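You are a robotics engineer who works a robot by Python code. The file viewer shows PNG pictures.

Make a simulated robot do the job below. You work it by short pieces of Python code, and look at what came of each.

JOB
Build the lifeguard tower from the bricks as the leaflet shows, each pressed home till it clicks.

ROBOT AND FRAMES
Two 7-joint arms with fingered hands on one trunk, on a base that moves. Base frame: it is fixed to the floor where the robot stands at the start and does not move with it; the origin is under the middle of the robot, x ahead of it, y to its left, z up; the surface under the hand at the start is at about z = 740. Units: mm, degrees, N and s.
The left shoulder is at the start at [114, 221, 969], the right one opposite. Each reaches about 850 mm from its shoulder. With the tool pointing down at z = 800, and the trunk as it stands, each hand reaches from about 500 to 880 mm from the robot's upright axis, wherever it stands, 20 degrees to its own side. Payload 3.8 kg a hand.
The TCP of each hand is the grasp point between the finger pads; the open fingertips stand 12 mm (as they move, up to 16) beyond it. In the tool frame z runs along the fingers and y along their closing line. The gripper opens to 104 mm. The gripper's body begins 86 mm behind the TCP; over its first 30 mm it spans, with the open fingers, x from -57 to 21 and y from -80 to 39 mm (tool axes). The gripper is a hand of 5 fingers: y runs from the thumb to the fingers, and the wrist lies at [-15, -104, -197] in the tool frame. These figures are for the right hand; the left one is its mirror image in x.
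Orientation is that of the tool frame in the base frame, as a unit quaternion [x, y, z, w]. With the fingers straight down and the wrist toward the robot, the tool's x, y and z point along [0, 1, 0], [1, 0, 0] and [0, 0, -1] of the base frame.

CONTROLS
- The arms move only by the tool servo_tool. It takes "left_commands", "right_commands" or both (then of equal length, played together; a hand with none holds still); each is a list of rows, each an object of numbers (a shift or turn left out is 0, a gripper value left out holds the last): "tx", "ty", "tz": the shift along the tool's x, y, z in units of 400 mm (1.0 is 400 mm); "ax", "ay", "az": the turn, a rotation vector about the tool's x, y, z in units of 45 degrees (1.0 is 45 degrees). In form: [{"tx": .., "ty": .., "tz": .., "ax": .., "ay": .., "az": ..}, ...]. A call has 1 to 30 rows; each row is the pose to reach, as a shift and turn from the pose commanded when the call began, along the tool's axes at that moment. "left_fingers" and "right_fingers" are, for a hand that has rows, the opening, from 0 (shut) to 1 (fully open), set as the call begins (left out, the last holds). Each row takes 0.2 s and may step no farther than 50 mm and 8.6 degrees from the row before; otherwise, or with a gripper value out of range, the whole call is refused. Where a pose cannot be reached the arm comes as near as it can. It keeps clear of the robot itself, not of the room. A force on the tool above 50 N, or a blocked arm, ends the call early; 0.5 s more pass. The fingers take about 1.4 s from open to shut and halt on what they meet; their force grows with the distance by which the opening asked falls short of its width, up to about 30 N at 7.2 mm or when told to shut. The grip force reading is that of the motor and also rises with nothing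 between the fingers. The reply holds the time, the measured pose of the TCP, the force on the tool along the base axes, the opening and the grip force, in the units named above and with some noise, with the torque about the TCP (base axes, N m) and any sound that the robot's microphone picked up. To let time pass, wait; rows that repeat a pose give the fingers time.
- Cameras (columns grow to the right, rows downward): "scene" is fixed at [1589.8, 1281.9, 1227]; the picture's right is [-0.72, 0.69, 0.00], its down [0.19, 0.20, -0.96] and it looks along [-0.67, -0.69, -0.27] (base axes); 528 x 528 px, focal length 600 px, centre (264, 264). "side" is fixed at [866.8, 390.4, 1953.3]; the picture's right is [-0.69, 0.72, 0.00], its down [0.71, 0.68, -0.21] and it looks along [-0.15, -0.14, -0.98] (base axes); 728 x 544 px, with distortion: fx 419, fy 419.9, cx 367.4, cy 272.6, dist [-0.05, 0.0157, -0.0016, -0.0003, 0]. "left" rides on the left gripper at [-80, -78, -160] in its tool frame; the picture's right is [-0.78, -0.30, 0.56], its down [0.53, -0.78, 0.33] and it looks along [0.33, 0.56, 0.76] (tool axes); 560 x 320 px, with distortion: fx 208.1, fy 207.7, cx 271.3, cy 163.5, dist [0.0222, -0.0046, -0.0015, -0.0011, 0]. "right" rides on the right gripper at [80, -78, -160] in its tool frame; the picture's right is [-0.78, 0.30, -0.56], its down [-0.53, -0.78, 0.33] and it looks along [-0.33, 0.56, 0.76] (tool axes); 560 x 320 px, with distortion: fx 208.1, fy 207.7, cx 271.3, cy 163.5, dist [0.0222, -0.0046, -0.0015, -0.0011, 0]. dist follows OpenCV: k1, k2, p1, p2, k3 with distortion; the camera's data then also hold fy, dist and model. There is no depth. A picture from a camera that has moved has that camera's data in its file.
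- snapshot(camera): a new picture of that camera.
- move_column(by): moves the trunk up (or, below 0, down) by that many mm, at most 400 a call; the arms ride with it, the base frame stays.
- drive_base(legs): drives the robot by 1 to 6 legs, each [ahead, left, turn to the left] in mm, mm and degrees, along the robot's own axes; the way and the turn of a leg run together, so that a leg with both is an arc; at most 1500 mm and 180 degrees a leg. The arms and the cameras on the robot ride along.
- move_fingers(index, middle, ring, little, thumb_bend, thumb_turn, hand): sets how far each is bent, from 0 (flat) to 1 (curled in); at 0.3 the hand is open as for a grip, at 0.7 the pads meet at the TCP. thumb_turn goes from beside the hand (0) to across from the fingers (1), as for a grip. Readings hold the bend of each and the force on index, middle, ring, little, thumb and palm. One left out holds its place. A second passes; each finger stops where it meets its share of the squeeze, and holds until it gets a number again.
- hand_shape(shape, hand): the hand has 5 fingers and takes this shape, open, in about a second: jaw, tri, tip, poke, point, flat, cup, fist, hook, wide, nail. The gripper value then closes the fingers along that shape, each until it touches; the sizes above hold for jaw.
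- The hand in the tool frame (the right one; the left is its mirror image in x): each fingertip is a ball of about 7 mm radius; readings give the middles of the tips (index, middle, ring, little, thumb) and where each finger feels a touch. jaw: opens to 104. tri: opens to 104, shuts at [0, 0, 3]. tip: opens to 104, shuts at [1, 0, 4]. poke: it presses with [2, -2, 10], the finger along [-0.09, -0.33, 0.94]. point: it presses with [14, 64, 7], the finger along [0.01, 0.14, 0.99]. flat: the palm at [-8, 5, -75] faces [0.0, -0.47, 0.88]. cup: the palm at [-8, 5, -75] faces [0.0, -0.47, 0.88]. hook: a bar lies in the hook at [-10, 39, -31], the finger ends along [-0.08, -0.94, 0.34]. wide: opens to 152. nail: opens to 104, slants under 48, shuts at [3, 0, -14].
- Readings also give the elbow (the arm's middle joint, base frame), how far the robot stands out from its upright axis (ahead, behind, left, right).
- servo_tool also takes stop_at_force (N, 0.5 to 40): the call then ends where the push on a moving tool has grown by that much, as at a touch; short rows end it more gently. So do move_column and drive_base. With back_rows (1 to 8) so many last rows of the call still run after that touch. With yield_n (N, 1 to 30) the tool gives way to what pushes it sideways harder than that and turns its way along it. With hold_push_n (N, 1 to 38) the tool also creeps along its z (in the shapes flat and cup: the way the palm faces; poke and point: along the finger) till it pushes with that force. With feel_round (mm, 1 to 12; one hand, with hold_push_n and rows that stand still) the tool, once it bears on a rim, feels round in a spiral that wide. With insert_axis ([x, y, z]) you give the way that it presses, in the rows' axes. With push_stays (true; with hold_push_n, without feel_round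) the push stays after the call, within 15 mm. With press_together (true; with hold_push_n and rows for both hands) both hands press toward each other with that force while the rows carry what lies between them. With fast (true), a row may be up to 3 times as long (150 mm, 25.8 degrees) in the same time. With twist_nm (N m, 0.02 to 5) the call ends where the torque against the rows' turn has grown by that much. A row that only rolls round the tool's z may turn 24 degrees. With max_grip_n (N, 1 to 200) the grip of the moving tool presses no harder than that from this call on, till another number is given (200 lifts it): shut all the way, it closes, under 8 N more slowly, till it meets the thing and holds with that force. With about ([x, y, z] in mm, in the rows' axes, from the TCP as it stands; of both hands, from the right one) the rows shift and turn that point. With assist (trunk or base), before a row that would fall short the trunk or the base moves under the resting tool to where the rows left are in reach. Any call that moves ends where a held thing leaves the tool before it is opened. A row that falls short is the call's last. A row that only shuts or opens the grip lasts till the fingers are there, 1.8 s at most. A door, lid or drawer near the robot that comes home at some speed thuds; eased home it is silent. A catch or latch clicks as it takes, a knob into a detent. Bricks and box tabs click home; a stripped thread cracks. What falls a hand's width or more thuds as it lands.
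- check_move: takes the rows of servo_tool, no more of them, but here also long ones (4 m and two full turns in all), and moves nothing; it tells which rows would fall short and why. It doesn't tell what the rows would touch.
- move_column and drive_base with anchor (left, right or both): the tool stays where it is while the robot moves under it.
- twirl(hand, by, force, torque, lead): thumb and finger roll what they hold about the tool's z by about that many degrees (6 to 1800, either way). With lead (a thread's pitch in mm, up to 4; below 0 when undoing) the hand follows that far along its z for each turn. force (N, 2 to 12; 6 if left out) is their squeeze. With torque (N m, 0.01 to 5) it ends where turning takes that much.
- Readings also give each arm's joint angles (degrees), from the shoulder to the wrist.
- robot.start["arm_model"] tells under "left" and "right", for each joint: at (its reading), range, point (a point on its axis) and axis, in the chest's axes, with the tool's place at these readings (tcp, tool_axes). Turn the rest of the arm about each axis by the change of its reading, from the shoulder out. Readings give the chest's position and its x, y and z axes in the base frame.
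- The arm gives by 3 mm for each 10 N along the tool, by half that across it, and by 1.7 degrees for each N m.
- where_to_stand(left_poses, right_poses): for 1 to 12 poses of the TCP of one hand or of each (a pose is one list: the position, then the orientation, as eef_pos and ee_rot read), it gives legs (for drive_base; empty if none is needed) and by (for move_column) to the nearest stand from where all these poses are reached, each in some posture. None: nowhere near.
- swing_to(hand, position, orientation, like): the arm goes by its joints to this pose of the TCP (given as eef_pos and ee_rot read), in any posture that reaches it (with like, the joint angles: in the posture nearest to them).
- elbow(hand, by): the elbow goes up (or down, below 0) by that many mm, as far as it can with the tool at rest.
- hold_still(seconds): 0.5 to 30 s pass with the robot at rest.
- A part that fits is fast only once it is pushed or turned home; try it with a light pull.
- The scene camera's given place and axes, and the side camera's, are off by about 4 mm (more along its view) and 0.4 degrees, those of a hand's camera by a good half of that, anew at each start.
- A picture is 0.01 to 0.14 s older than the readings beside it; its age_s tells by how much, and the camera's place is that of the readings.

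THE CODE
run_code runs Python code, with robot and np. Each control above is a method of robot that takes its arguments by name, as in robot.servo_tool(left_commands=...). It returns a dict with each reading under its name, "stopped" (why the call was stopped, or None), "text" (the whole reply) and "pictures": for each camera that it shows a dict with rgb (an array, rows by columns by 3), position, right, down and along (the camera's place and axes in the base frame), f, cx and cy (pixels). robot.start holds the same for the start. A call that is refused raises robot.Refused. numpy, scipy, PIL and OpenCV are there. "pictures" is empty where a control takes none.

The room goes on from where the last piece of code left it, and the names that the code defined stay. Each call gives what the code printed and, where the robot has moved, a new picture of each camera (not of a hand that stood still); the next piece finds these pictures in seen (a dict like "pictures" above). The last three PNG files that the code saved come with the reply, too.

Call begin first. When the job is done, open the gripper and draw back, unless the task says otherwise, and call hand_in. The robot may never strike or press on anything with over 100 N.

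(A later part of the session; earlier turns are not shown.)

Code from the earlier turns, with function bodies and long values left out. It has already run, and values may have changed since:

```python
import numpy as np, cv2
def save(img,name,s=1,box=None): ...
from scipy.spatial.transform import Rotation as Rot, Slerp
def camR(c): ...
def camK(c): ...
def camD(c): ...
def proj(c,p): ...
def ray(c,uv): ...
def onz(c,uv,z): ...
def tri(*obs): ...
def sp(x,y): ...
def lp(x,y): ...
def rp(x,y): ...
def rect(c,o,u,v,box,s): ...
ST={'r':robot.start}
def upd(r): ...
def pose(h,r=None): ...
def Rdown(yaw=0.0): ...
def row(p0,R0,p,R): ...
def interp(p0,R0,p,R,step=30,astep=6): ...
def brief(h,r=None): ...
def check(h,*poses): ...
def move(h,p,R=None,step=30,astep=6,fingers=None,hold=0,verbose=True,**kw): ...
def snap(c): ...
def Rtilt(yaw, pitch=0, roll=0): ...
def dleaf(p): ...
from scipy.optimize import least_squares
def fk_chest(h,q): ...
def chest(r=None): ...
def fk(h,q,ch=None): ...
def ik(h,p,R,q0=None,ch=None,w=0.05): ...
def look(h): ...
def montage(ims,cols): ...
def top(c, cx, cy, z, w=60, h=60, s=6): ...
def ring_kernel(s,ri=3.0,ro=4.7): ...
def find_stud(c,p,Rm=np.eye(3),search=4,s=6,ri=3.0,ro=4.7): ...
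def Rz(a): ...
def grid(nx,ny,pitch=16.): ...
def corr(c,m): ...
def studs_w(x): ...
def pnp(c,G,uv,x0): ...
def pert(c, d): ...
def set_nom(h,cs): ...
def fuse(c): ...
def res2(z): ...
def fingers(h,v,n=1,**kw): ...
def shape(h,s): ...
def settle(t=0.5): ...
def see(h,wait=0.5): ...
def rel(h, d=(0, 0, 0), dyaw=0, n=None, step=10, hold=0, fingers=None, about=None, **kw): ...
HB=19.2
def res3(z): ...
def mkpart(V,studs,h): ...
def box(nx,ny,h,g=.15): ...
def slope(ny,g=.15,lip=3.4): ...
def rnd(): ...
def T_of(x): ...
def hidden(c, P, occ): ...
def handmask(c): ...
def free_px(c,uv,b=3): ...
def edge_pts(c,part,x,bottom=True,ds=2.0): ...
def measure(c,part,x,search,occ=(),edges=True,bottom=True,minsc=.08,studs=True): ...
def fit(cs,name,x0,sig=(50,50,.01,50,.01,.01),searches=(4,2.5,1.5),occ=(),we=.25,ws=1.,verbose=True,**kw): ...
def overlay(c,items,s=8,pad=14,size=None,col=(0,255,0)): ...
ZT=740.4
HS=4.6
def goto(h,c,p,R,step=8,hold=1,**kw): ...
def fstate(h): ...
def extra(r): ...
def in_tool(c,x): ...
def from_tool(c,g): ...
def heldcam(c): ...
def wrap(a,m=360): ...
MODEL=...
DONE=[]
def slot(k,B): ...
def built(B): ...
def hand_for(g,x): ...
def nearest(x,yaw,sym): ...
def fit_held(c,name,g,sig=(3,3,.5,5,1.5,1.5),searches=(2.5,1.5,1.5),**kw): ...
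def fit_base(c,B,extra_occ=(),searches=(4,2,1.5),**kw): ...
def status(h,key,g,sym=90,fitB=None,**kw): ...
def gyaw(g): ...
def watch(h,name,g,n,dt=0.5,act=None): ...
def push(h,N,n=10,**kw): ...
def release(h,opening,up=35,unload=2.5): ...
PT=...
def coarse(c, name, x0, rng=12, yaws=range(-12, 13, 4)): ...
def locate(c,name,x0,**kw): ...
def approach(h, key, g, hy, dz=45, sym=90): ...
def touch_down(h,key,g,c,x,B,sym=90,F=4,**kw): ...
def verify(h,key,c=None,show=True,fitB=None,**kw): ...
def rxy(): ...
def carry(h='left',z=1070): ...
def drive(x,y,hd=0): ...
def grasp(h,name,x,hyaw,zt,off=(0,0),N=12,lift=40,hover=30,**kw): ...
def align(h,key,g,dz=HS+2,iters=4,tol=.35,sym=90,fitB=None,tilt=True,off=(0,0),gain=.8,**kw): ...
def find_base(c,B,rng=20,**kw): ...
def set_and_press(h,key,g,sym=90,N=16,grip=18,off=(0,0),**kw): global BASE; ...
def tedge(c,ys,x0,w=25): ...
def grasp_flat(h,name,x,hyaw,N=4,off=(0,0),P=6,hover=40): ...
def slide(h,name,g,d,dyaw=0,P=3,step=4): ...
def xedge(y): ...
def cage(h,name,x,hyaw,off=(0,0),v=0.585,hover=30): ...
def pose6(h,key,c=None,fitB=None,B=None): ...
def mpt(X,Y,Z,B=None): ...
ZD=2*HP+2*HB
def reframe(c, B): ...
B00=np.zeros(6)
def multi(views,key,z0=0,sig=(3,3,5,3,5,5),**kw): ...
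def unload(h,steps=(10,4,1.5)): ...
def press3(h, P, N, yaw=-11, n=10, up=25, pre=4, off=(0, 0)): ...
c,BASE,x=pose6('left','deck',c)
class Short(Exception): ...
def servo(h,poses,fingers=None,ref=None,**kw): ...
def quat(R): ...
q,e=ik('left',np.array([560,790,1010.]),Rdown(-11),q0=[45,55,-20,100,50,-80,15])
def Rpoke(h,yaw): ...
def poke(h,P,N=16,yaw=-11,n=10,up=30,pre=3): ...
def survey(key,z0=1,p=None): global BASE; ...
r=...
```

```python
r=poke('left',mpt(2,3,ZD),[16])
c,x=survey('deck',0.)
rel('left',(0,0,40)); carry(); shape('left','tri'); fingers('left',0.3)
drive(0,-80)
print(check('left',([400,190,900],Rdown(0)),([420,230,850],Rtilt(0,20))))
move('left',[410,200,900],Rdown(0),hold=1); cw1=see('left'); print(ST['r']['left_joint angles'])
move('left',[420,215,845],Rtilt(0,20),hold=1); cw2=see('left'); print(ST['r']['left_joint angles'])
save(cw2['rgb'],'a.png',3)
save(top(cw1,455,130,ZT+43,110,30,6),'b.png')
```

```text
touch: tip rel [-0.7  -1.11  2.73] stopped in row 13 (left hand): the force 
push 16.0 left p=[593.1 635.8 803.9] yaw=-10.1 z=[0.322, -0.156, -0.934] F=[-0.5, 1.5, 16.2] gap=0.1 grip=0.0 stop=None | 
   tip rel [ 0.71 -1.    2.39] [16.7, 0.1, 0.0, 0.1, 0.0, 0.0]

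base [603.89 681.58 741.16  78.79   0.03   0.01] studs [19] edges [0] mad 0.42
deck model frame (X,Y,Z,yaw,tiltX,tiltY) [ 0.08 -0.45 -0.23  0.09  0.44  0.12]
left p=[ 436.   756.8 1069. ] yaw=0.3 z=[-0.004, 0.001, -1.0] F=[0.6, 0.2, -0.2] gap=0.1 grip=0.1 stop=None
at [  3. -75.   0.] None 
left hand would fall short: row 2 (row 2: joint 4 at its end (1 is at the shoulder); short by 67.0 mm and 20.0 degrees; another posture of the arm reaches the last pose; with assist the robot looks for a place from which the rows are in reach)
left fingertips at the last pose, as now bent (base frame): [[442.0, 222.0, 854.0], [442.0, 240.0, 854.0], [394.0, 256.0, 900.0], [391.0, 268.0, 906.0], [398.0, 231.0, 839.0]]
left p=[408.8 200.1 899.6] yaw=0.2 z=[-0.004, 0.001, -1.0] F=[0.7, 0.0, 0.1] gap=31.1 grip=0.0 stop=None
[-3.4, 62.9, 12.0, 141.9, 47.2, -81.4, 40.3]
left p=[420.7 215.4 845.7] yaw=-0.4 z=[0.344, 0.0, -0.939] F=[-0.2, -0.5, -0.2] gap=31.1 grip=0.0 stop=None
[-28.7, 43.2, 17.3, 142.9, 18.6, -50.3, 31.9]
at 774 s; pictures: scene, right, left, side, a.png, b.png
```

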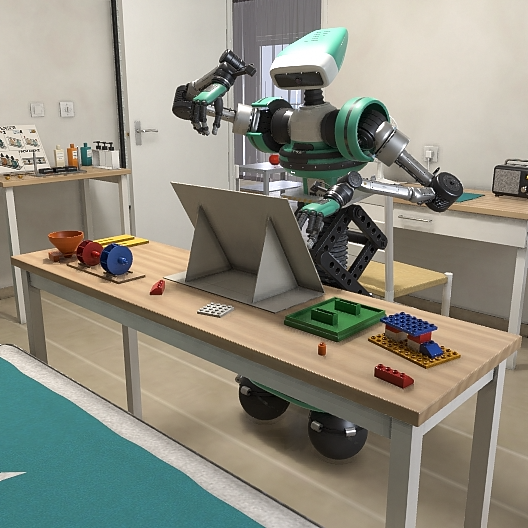

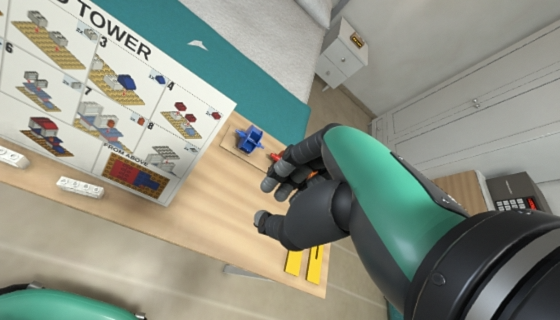

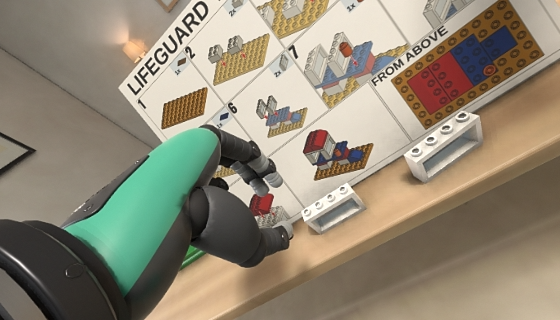

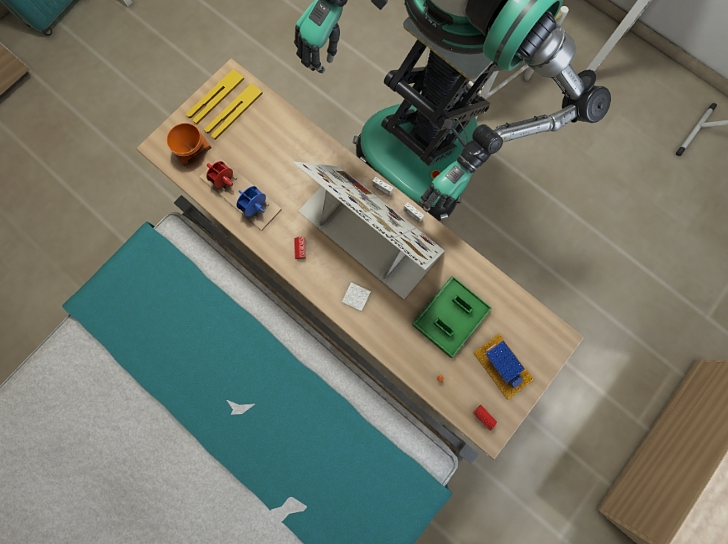

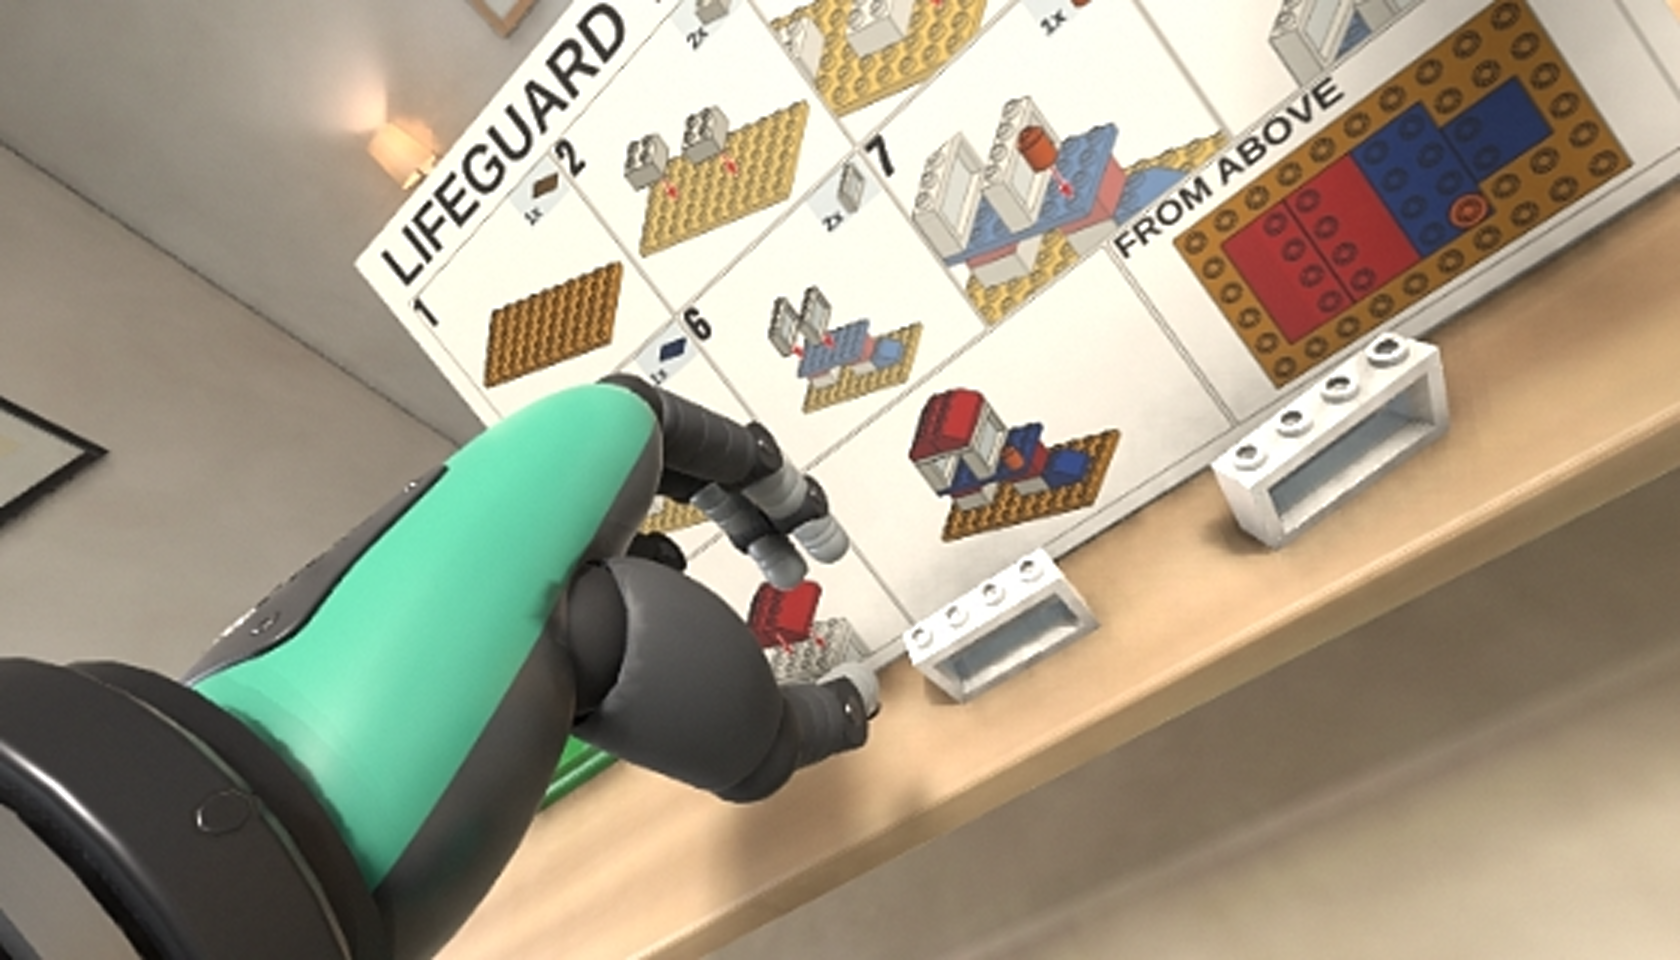

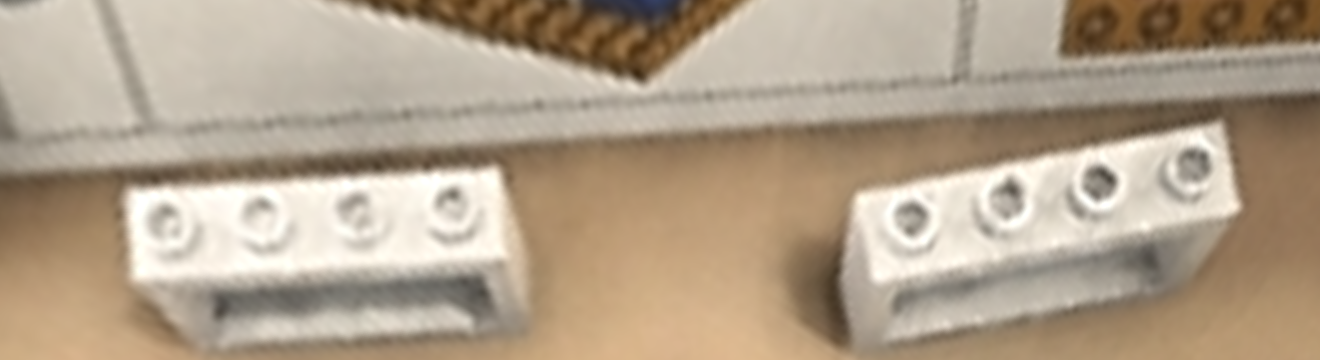

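```python
wa=locate(cw1,'win',[449,188,ZT,3],rng=8); wb=locate(cw1,'win',[453,65,ZT,10],rng=8)
wa=fit([cw1,cw2],'win',wa,sig=(50,50,3,50,.01,.01),searches=(2,1.5)); wb=fit([cw1,cw2],'win',wb,sig=(50,50,3,50,.01,.01),searches=(2,1.5))
ims=[]
for w in(wa,wb):
    t,R=T_of(w); im=rect(cw2,t+R@np.array([-7.8,0,0]),-R[:,1],np.array([0,0,-1.]),(-38,-48,38,4),10); im[80::50,::8]=(255,0,0); ims.append(im)
save(np.hstack(ims),'a.png')
save(np.hstack([overlay(cw2,[('win',w)],size=750,pad=6) for w in(wa,wb)]),'b.png')
for w in(wa,wb): print(dleaf(np.r_[w[:2],ZT]),dleaf(np.r_[w[:2],ZT+35]))
```

```text
win [453.92 189.22 740.4    5.87   0.    -0.  ] studs [0] edges [113] mad 0.77
win [453.4   64.49 740.4   10.88   0.    -0.  ] studs [4] edges [147] mad 0.17
win [450.84 188.22 744.47   6.64   0.    -0.  ] studs [0, 0] edges [124, 111] mad 0.44
win [453.18  64.52 741.17  11.18   0.    -0.  ] studs [4, 4] edges [149, 133] mad 0.3
24.99979438414495 42.337000894486984
29.687706294644144 47.02491280498618
at 774 s; pictures: a.png, b.png
```

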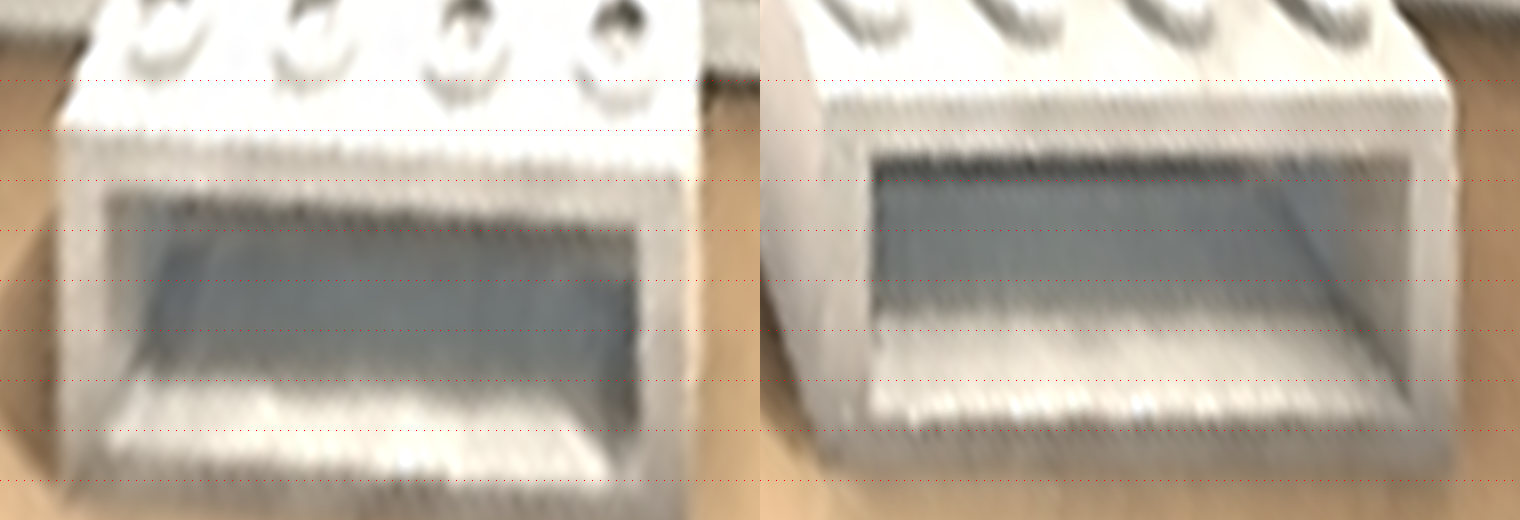

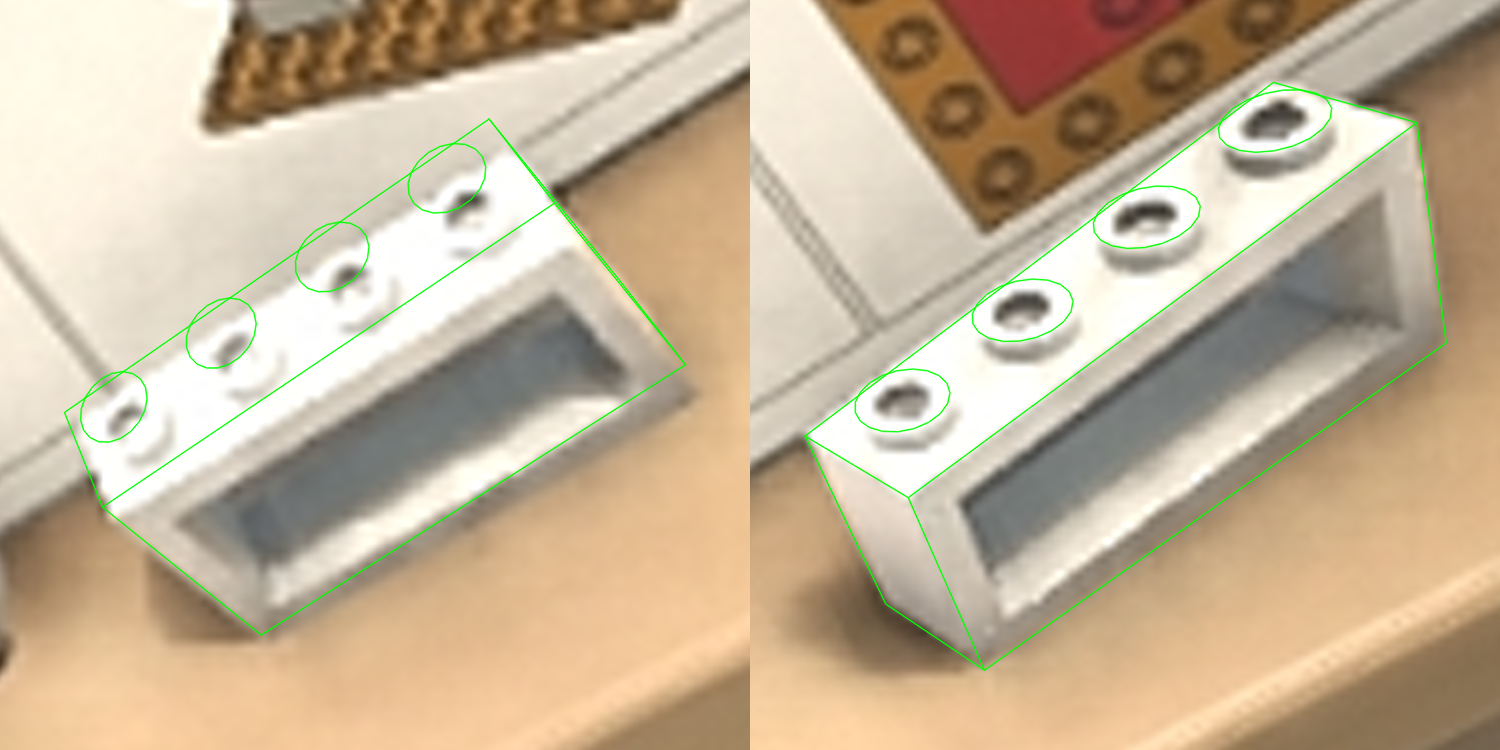

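```python
wa=fit([cw1,cw2],'win',[449,188.3,ZT,3.6],searches=(2,1.5),minsc=.04); wb=fit([cw1,cw2],'win',np.r_[wb[:2],ZT,wb[3]],searches=(2,1.5))
move('left',[430,215,900],Rdown(0)); shape('left','tip'); fingers('left',0.76)
drive(5,0)
print(ST['r']['chest position'],brief('left'))
for w in(wa,wb):
    q,e=ik('left',np.r_[w[:2],ZT+35],Rdown(w[3]-90)); print(q,e,fk('left',q)[2][3])
move('left',np.r_[wa[:2]-[15,0],860],Rdown(wa[3]-90),hold=1); print(ST['r']['left_joint angles'])
c=see('left'); wa=fit(c,'win',wa,minsc=.04)
save(overlay(c,[('win',wa)],size=750,pad=16),'a.png')
```

```text
win [449.98 188.59 740.4    3.54   0.    -0.  ] studs [4, 4] edges [144, 141] mad 0.34
win [453.68  64.3  740.4   11.01   0.    -0.  ] studs [4, 4] edges [148, 134] mad 0.32
left p=[429.8 217.2 900.2] yaw=-0.1 z=[-0.0, -0.003, -1.0] F=[0.5, 0.2, 0.7] gap=31.1 grip=0.1 stop=None
at [ 2.6 -3.9  0.1] None 
[19.8, -1.9, 1134.5] left p=[431.6 292.6 898.6] yaw=-0.1 z=[0.001, -0.004, -1.0] F=[-1.5, 0.9, -0.8] gap=79.5 grip=0.0 stop=None
[ 25.59  38.01 -16.9  102.28  75.08 -87.78 -61.41] 0.0015198886052105879 [150.6  392.31 909.72]
[ 31.5   28.32 -31.22 105.56  61.35 -80.16 -40.78] 0.0012463937165093958 [180.96 344.4  892.65]
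left p=[435.9 187.7 860.8] yaw=-86.6 z=[0.004, 0.002, -1.0] F=[0.4, -0.3, -0.3] gap=79.5 grip=0.1 stop=None
[35.0, 52.2, -23.6, 111.7, 89.1, -84.7, -50.4]
win [450.93 189.38 740.4    3.34   0.    -0.  ] studs [4] edges [144] mad 0.19
at 783 s; pictures: scene, right, left, side, a.png
```

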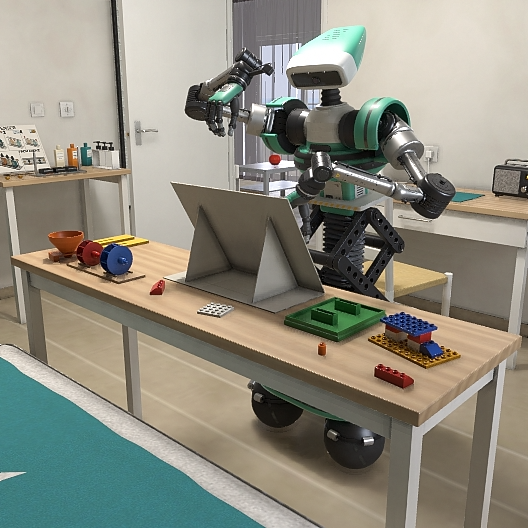

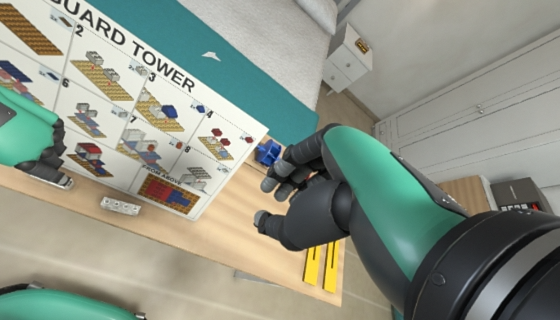

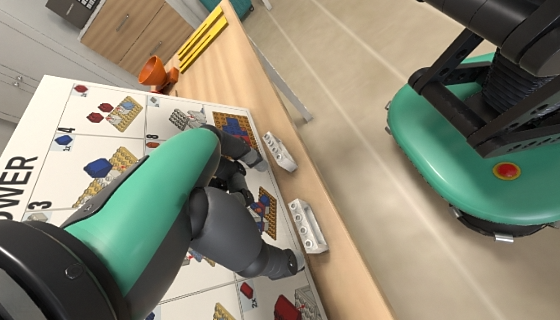

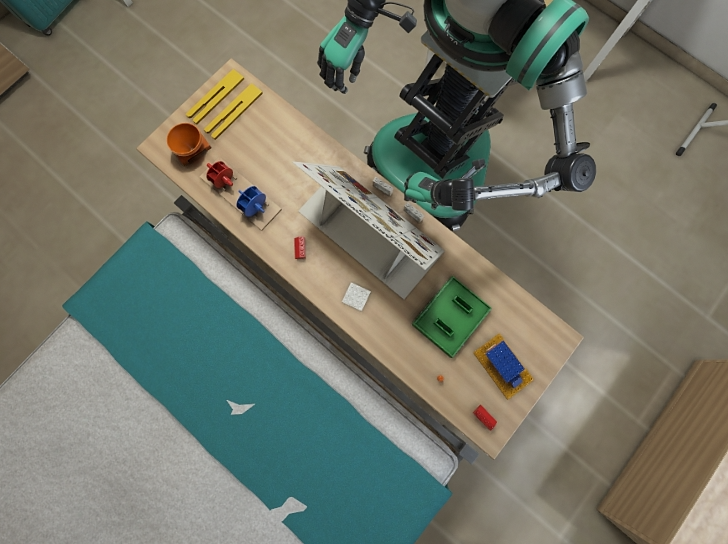

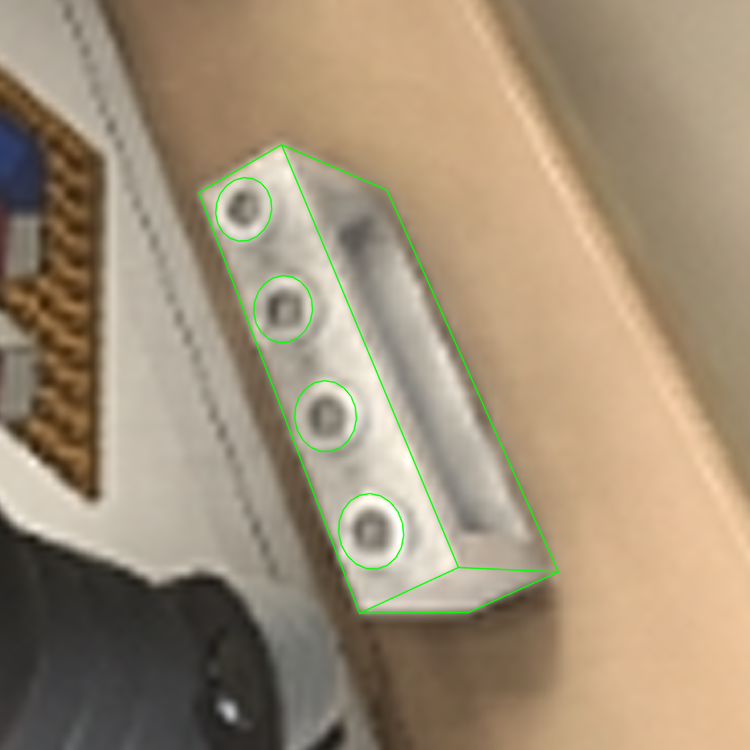

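```python
g=grasp('left','win',wa,-90,32.5,N=12,lift=30,hover=28,minsc=.05)
```

```text
win [450.24 189.4  740.4    3.47   0.    -0.  ] studs [4] edges [121] mad 0.25
 off [ 0.39 -0.08 -0.61]
gap 58.0 grip 11.6 ff [11.4, 0.0, 0.0, 0.0, 11.5, 0.0] tips [[-0.3, 36.9, 3.1], [8.8, -3.0, -59.4], [24.1, -5.1, -64.9], [36.9, -4.4, -70.2], [0.5, -36.2, 2.9]] touch [[0.3, 32.7, 4.6], None, None, None, [-0.5, -30.4, 2.3]] F [0.6, 0.6, -0.1] M [0.04, 0.01, 0.02] 
win [452.71 187.33 740.36   3.69   0.29  -3.44] studs [4] edges [116] mad 0.34
gripped [ 2.44  1.71 32.84]

win [451.5  187.73 769.65   3.69  -0.03  -0.38] studs [4] edges [108] mad 0.23
lifted [ 0.13  1.73 32.86] gap 58.0 grip 12.0 ff [11.4, 0.0, 0.0, 0.0, 11.4, 0.0] tips [[-0.3, 36.9, 3.1], [8.8, -3.0, -59.4], [24.1, -5.1, -64.9], [36.9, -4.4, -70.2], [-1.0, -35.6, 3.3]] touch [[0.2, 32.2, 4.1], None, None, None, [-1.6, -30.3, 3.2]] F [0.1, -0.8, -0.3] M [0.01, -0.02, -0.01]
at 794 s; pictures: scene, left, side, a.png
```

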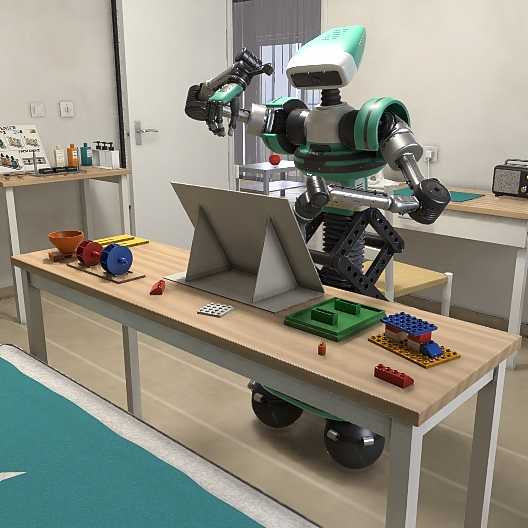

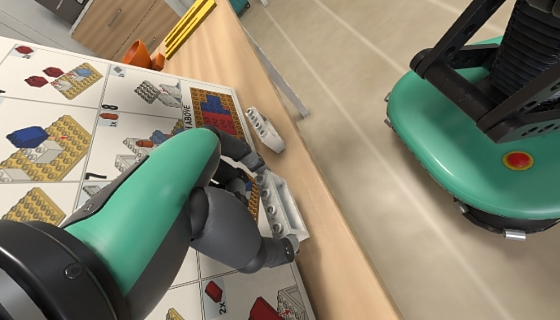

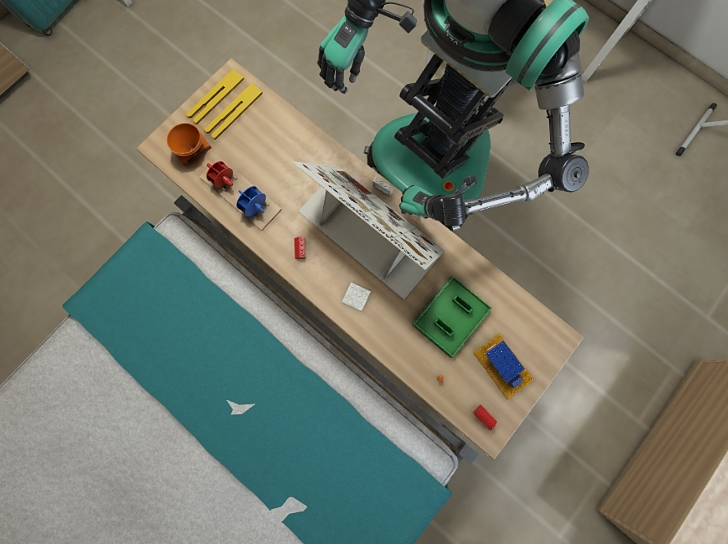

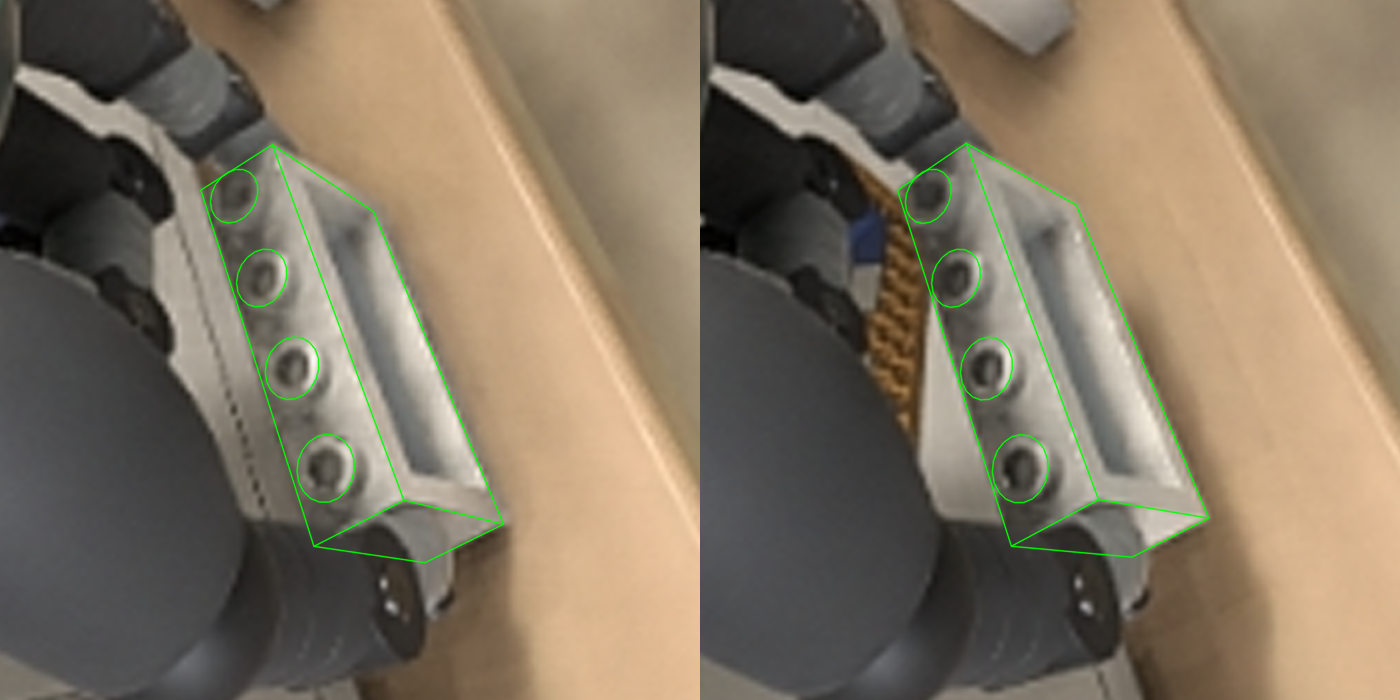

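```python
def fit_model(c,B,extra_occ=(),searches=(4,2,1.5),verbose=True,refs=None,base_w=.4):
    x0=np.r_[B[:2],ZT,B[3],0,0]; x=x0.copy(); sig=np.array([20,20,.6,10,.15,.15])
    refs=refs or [k for k in DONE if k in('deck','win1','win2','ceil','roof1','roof2')]
    for sr in searches:
        SS=[];EE=[]
        for k in ['base']+refs:
            part=PT['base' if k=='base' else MODEL[k][0]]; xp=x if k=='base' else slot(k,x); t0,R0=T_of(B00 if k=='base' else slot(k,B00))
            occ=[(PT[MODEL[j][0]],slot(j,x)) for j in DONE if j!=k]+list(extra_occ)
            So,Eo=measure(c,part,xp,sr,occ,edges=(k!='base'),bottom=False); w=base_w if k=='base' else 1
            SS.append(np.c_[So[:,:3]@R0.T+t0,So[:,3:5],np.full(len(So),w)]); EE.append(np.c_[Eo[:,:3]@R0.T+t0,Eo[:,3:7]])
        So=np.vstack(SS); Eo=np.vstack(EE)
        def f(x):
            t,R=T_of(x); return np.r_[((proj(c,So[:,:3]@R.T+t)-So[:,3:5])*So[:,5:6]).ravel()/.2, (.25*((proj(c,Eo[:,:3]@R.T+t)-Eo[:,3:5])*Eo[:,5:7]).sum(1)/.2 if len(Eo) else [])]
        def g_(x):
            r=f(x); k=2.5 if sr>2 else 1.2; return np.r_[np.sign(r)*k*np.sqrt(np.log1p((r/k)**2)),(x-x0)/sig]
        x=least_squares(g_,x).x
    if verbose: print('model',x,[len(s_) for s_ in SS],[len(e_) for e_ in EE],'mad',round(float(np.median(abs(f(x)))),2))
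    return x
def show_model(c,B,extra_=(),keys=None,size=1000,name='a.png'):
    save(overlay(c,[(MODEL[k][0],slot(k,B)) for k in (keys or DONE)]+list(extra_),pad=20,size=size),name)
WSIG=dict(sig=(3,3,.15,5,3,3),minsc=.05)
move('left',[435,200,900],Rdown(-60),step=20,astep=4); carry()
drive(30,475)
move('left',[595,720,920],Rdown(-11),step=20,hold=1)
c=see('left'); x=fit_held(c,'win',g,searches=(4,2,1.5),**WSIG); g=in_tool(c,x); print(g[0])
BASE=fit_model(c,BASE,[(PT['win'],x)],searches=(7,3,1.5)); show_model(c,BASE,[('win',x)],keys=['deck'])
```

```text
left p=[435.9 199.  901.6] yaw=-60.1 z=[0.001, 0.004, -1.0] F=[-0.4, -0.3, 0.1] gap=58.0 grip=11.5 stop=None
left p=[ 421.6  287.2 1069.6] yaw=0.2 z=[-0.001, 0.001, -1.0] F=[0.0, 0.3, -0.8] gap=58.0 grip=12.0 stop=None
at [ 26.8 476.7   0.3] None 
left p=[595.8 719.4 921.1] yaw=-11.2 z=[0.004, -0.002, -1.0] F=[-0.5, 1.0, -0.7] gap=58.8 grip=11.4 stop=None
win [597.94 719.05 889.12  79.24   3.56  -2.84] studs [1] edges [106] mad 0.36
[ 0.72  1.74 32.89]
model [605.08 682.16 740.82  78.78  -0.01   0.14] [23, 24] [0, 150] mad 0.3
at 806 s; pictures: scene, right, left, side, a.png
```

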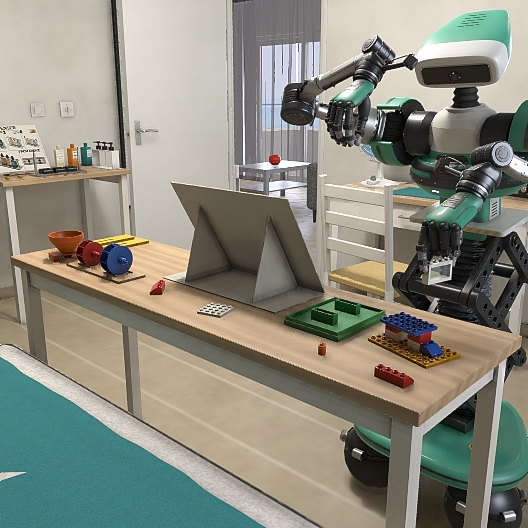

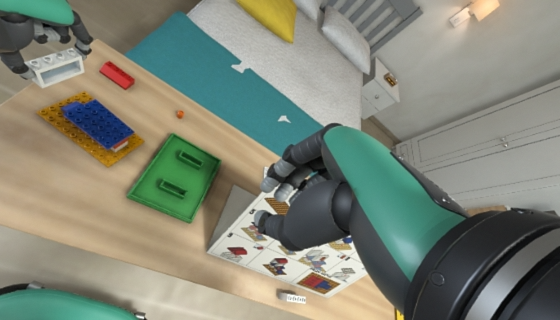

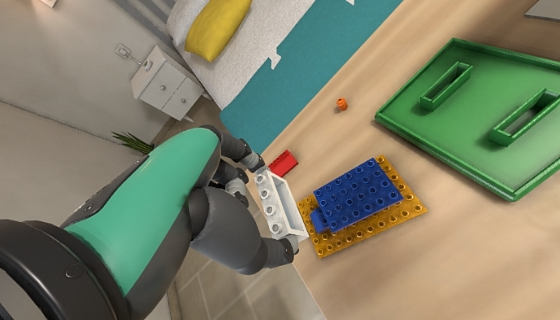

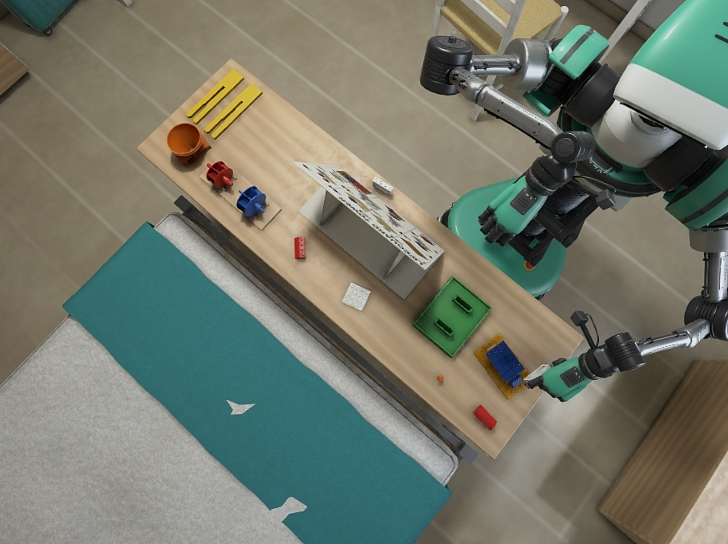

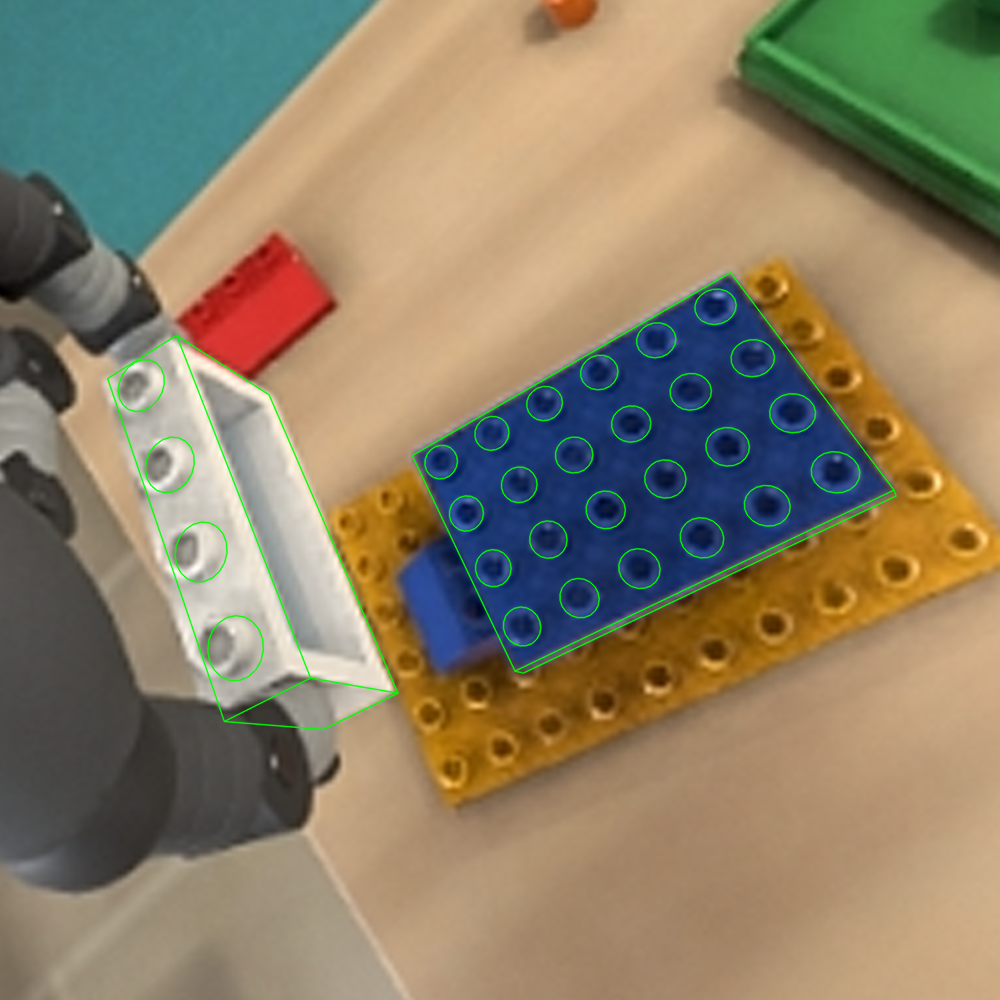

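```python
def mkwin():
    d=box(1,4,2*HB); V=list(d['V']); E=list(d['E'])
    for sx in(-1,1):
        f=int(np.argmax(d['pl'][:,0]*sx)); n=len(V)
        V+=[np.array([sx*7.78,y,z]) for y,z in[(-26.9,5.5),(26.9,5.5),(26.9,32.8),(-26.9,32.8)]]
        E+=[(n+i,n+(i+1)%4,np.array([f])) for i in range(4)]
    d['V']=np.array(V); d['E']=E; return d
PT['win']=mkwin()
def edge_pts(c,part,x,bottom=True,ds=2.0):
    t,R=T_of(x); o=R.T@(c['position']-t); pl=part['pl']; f=(pl[:,:3]@o+pl[:,3])/np.linalg.norm(o); P=[];Dn=[]
    for i,j,ff in part['E']:
        if f[ff].max()<=0: continue
        if len(ff)==2 and abs(pl[ff[0],:3]@pl[ff[1],:3])>.85 and f[ff].min()>0: continue
        if len(ff)==1 and f[ff[0]]<.25: continue
        a,b=part['V'][i],part['V'][j]
        if not bottom and a[2]<.1 and b[2]<.1: continue
        L=np.linalg.norm(b-a); n=max(1,int((L-3)/ds))
        for u in (np.linspace(1.5/L,1-1.5/L,n) if n>1 else [.5]): P.append(a+(b-a)*u); Dn.append((b-a)/L)
    P=np.array(P); Dn=np.array(Dn); keep=np.ones(len(P),bool)
    for s_ in part['studs']:
        for dz in(0,-HS/2):
            u=(s_[2]+dz-P[:,2])/(o[2]-P[:,2]); Q=P+(o-P)*u[:,None]
            keep&=~((u>0)&(np.linalg.norm(Q[:,:2]-s_[:2],axis=1)<5.8))
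    return P[keep],Dn[keep]
def quality(c,name,x,**kw):
    kw={k:v for k,v in kw.items() if k in('occ','minsc','edges','bottom','studs')}
    So,Eo=measure(c,PT[name],x,1.5,**kw); t,R=T_of(x); q=0
    if len(So): q+=8*np.exp(-(np.linalg.norm(proj(c,So[:,:3]@R.T+t)-So[:,3:5],axis=1)/.6)**2).sum()
    if len(Eo): q+=np.exp(-(((proj(c,Eo[:,:3]@R.T+t)-Eo[:,3:5])*Eo[:,5:7]).sum(1)/.4)**2).sum()
    return q
def fit_held(c,name,g,sig=(3,3,.5,5,1.5,1.5),searches=(2.5,1.5,1.5),verbose=True,swing=None,**kw):
    hc=heldcam(c)
    if not swing: return fit(hc,name,from_tool(c,g),sig=sig,searches=searches,verbose=verbose,**kw)
    best=None; piv=np.array([0,0,3.5])
    for a in swing:
        for dx in(-1.5,0,1.5):
            Ra=Rot.from_euler('y',a,degrees=True).as_matrix(); g2=(Ra@(g[0]-piv)+piv+[dx,0,0],Ra@g[1])
            x=fit(hc,name,from_tool(c,g2),sig=sig,searches=(2,1.5,1.2),verbose=False,**kw); q=quality(hc,name,x,**kw)
            if best is None or q>best[0]: best=(q,x)
    if verbose: print(name,best[1],'quality',round(best[0],1))
    return best[1]
x=fit_held(c,'win',g,swing=(-12,-8,-4,0,4,8,12),**WSIG); g=in_tool(c,x); print(g[0])
save(overlay(c,[('win',x)],pad=15,size=900),'a.png')
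```

```text
win [597.8  718.88 889.09  78.92   0.58   0.16] quality 157.4
[ 0.53  1.63 32.91]
at 806 s; pictures: a.png
```

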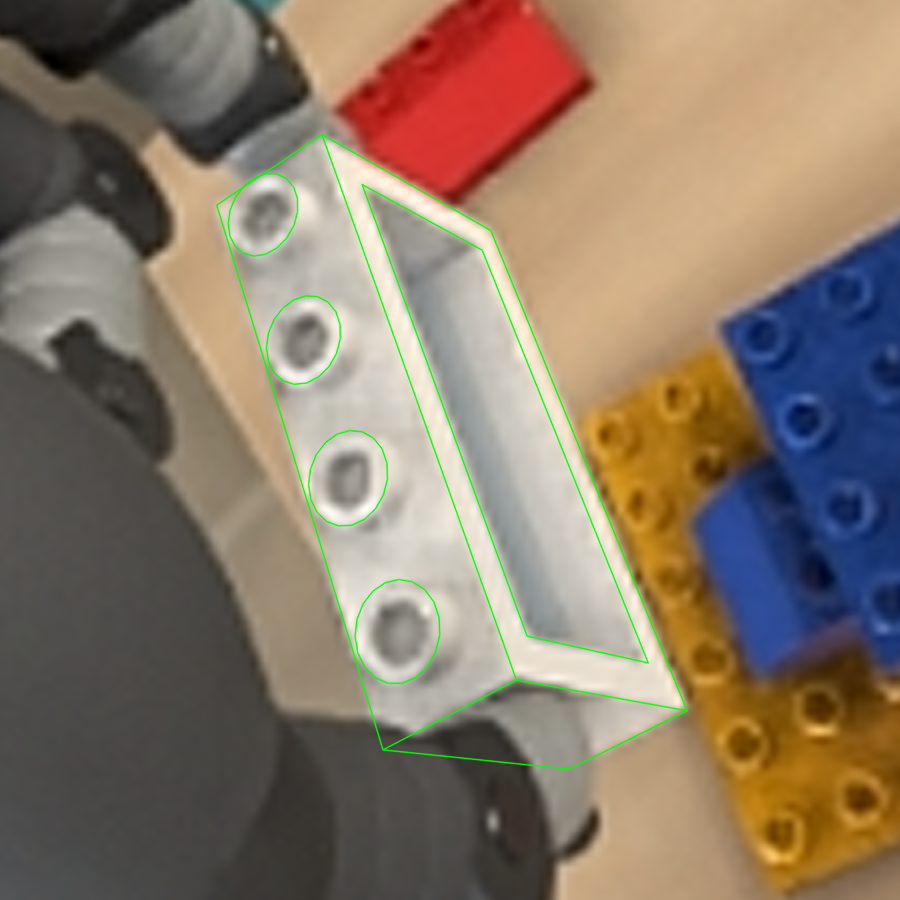

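```python
WS=dict(swing=(-3,0,3),**WSIG)
approach('left','win2',g,-11,dz=25,sym=180)
c,x,B,g=align('left','win2',g,sym=180,iters=6,fitB=fit_model,**WS); BASE=B
o=touch_down('left','win2',g,c,x,B,sym=180,F=3,fitB=fit_model,**WS)
if o: c,x,B,g=o
show_model(c,B,[('win',x)],keys=['deck'])
```

```text
left p=[600.7 672.8 849.1] yaw=-11.3 z=[0.006, -0.008, -1.0] F=[0.9, 0.2, 0.3] gap=58.8 grip=11.8 stop=None
err [-0.87 -2.12 25.39  0.93 -0.32 -0.19] in tool [-0.14  1.51 32.92] B [605.62 681.97 740.31  78.7 ]
err [-0.26  0.95  7.22 -0.61  0.25  0.23] in tool [ 0.28  1.47 32.9 ] B [605.37 682.21 740.47  78.79]
err [ 0.44  0.37  5.98 -0.1   0.13 -0.01] in tool [ 0.43  1.44 32.91] B [604.46 682.01 740.21  78.76]
err [ 0.36  0.41  5.89 -0.07  0.19  0.1 ] in tool [ 0.45  1.37 32.92] B [604.48 682.   740.29  78.74]
err [ 0.13 -0.12  7.02 -0.16  0.06  0.03] in tool [ 0.43  1.4  32.94] B [604.98 681.51 740.44  78.82]
left p=[601.5 674.  827.3] yaw=-11.2 z=[0.011, -0.014, -1.0] F=[0.1, 0.3, 1.7] gap=58.8 grip=12.0 stop=stopped stopped in row 11 (left hand): the force on the tool changed
err [ 0.46  0.26  2.99 -0.09  0.62 -0.48] in tool [ 1.13  1.5  32.9 ] B [604.19 682.2  739.93  78.92] tcp [601.28 674.26 827.02] F [-0.4, 0.0, 2.2]
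at 818 s; pictures: scene, left, side, a.png
```

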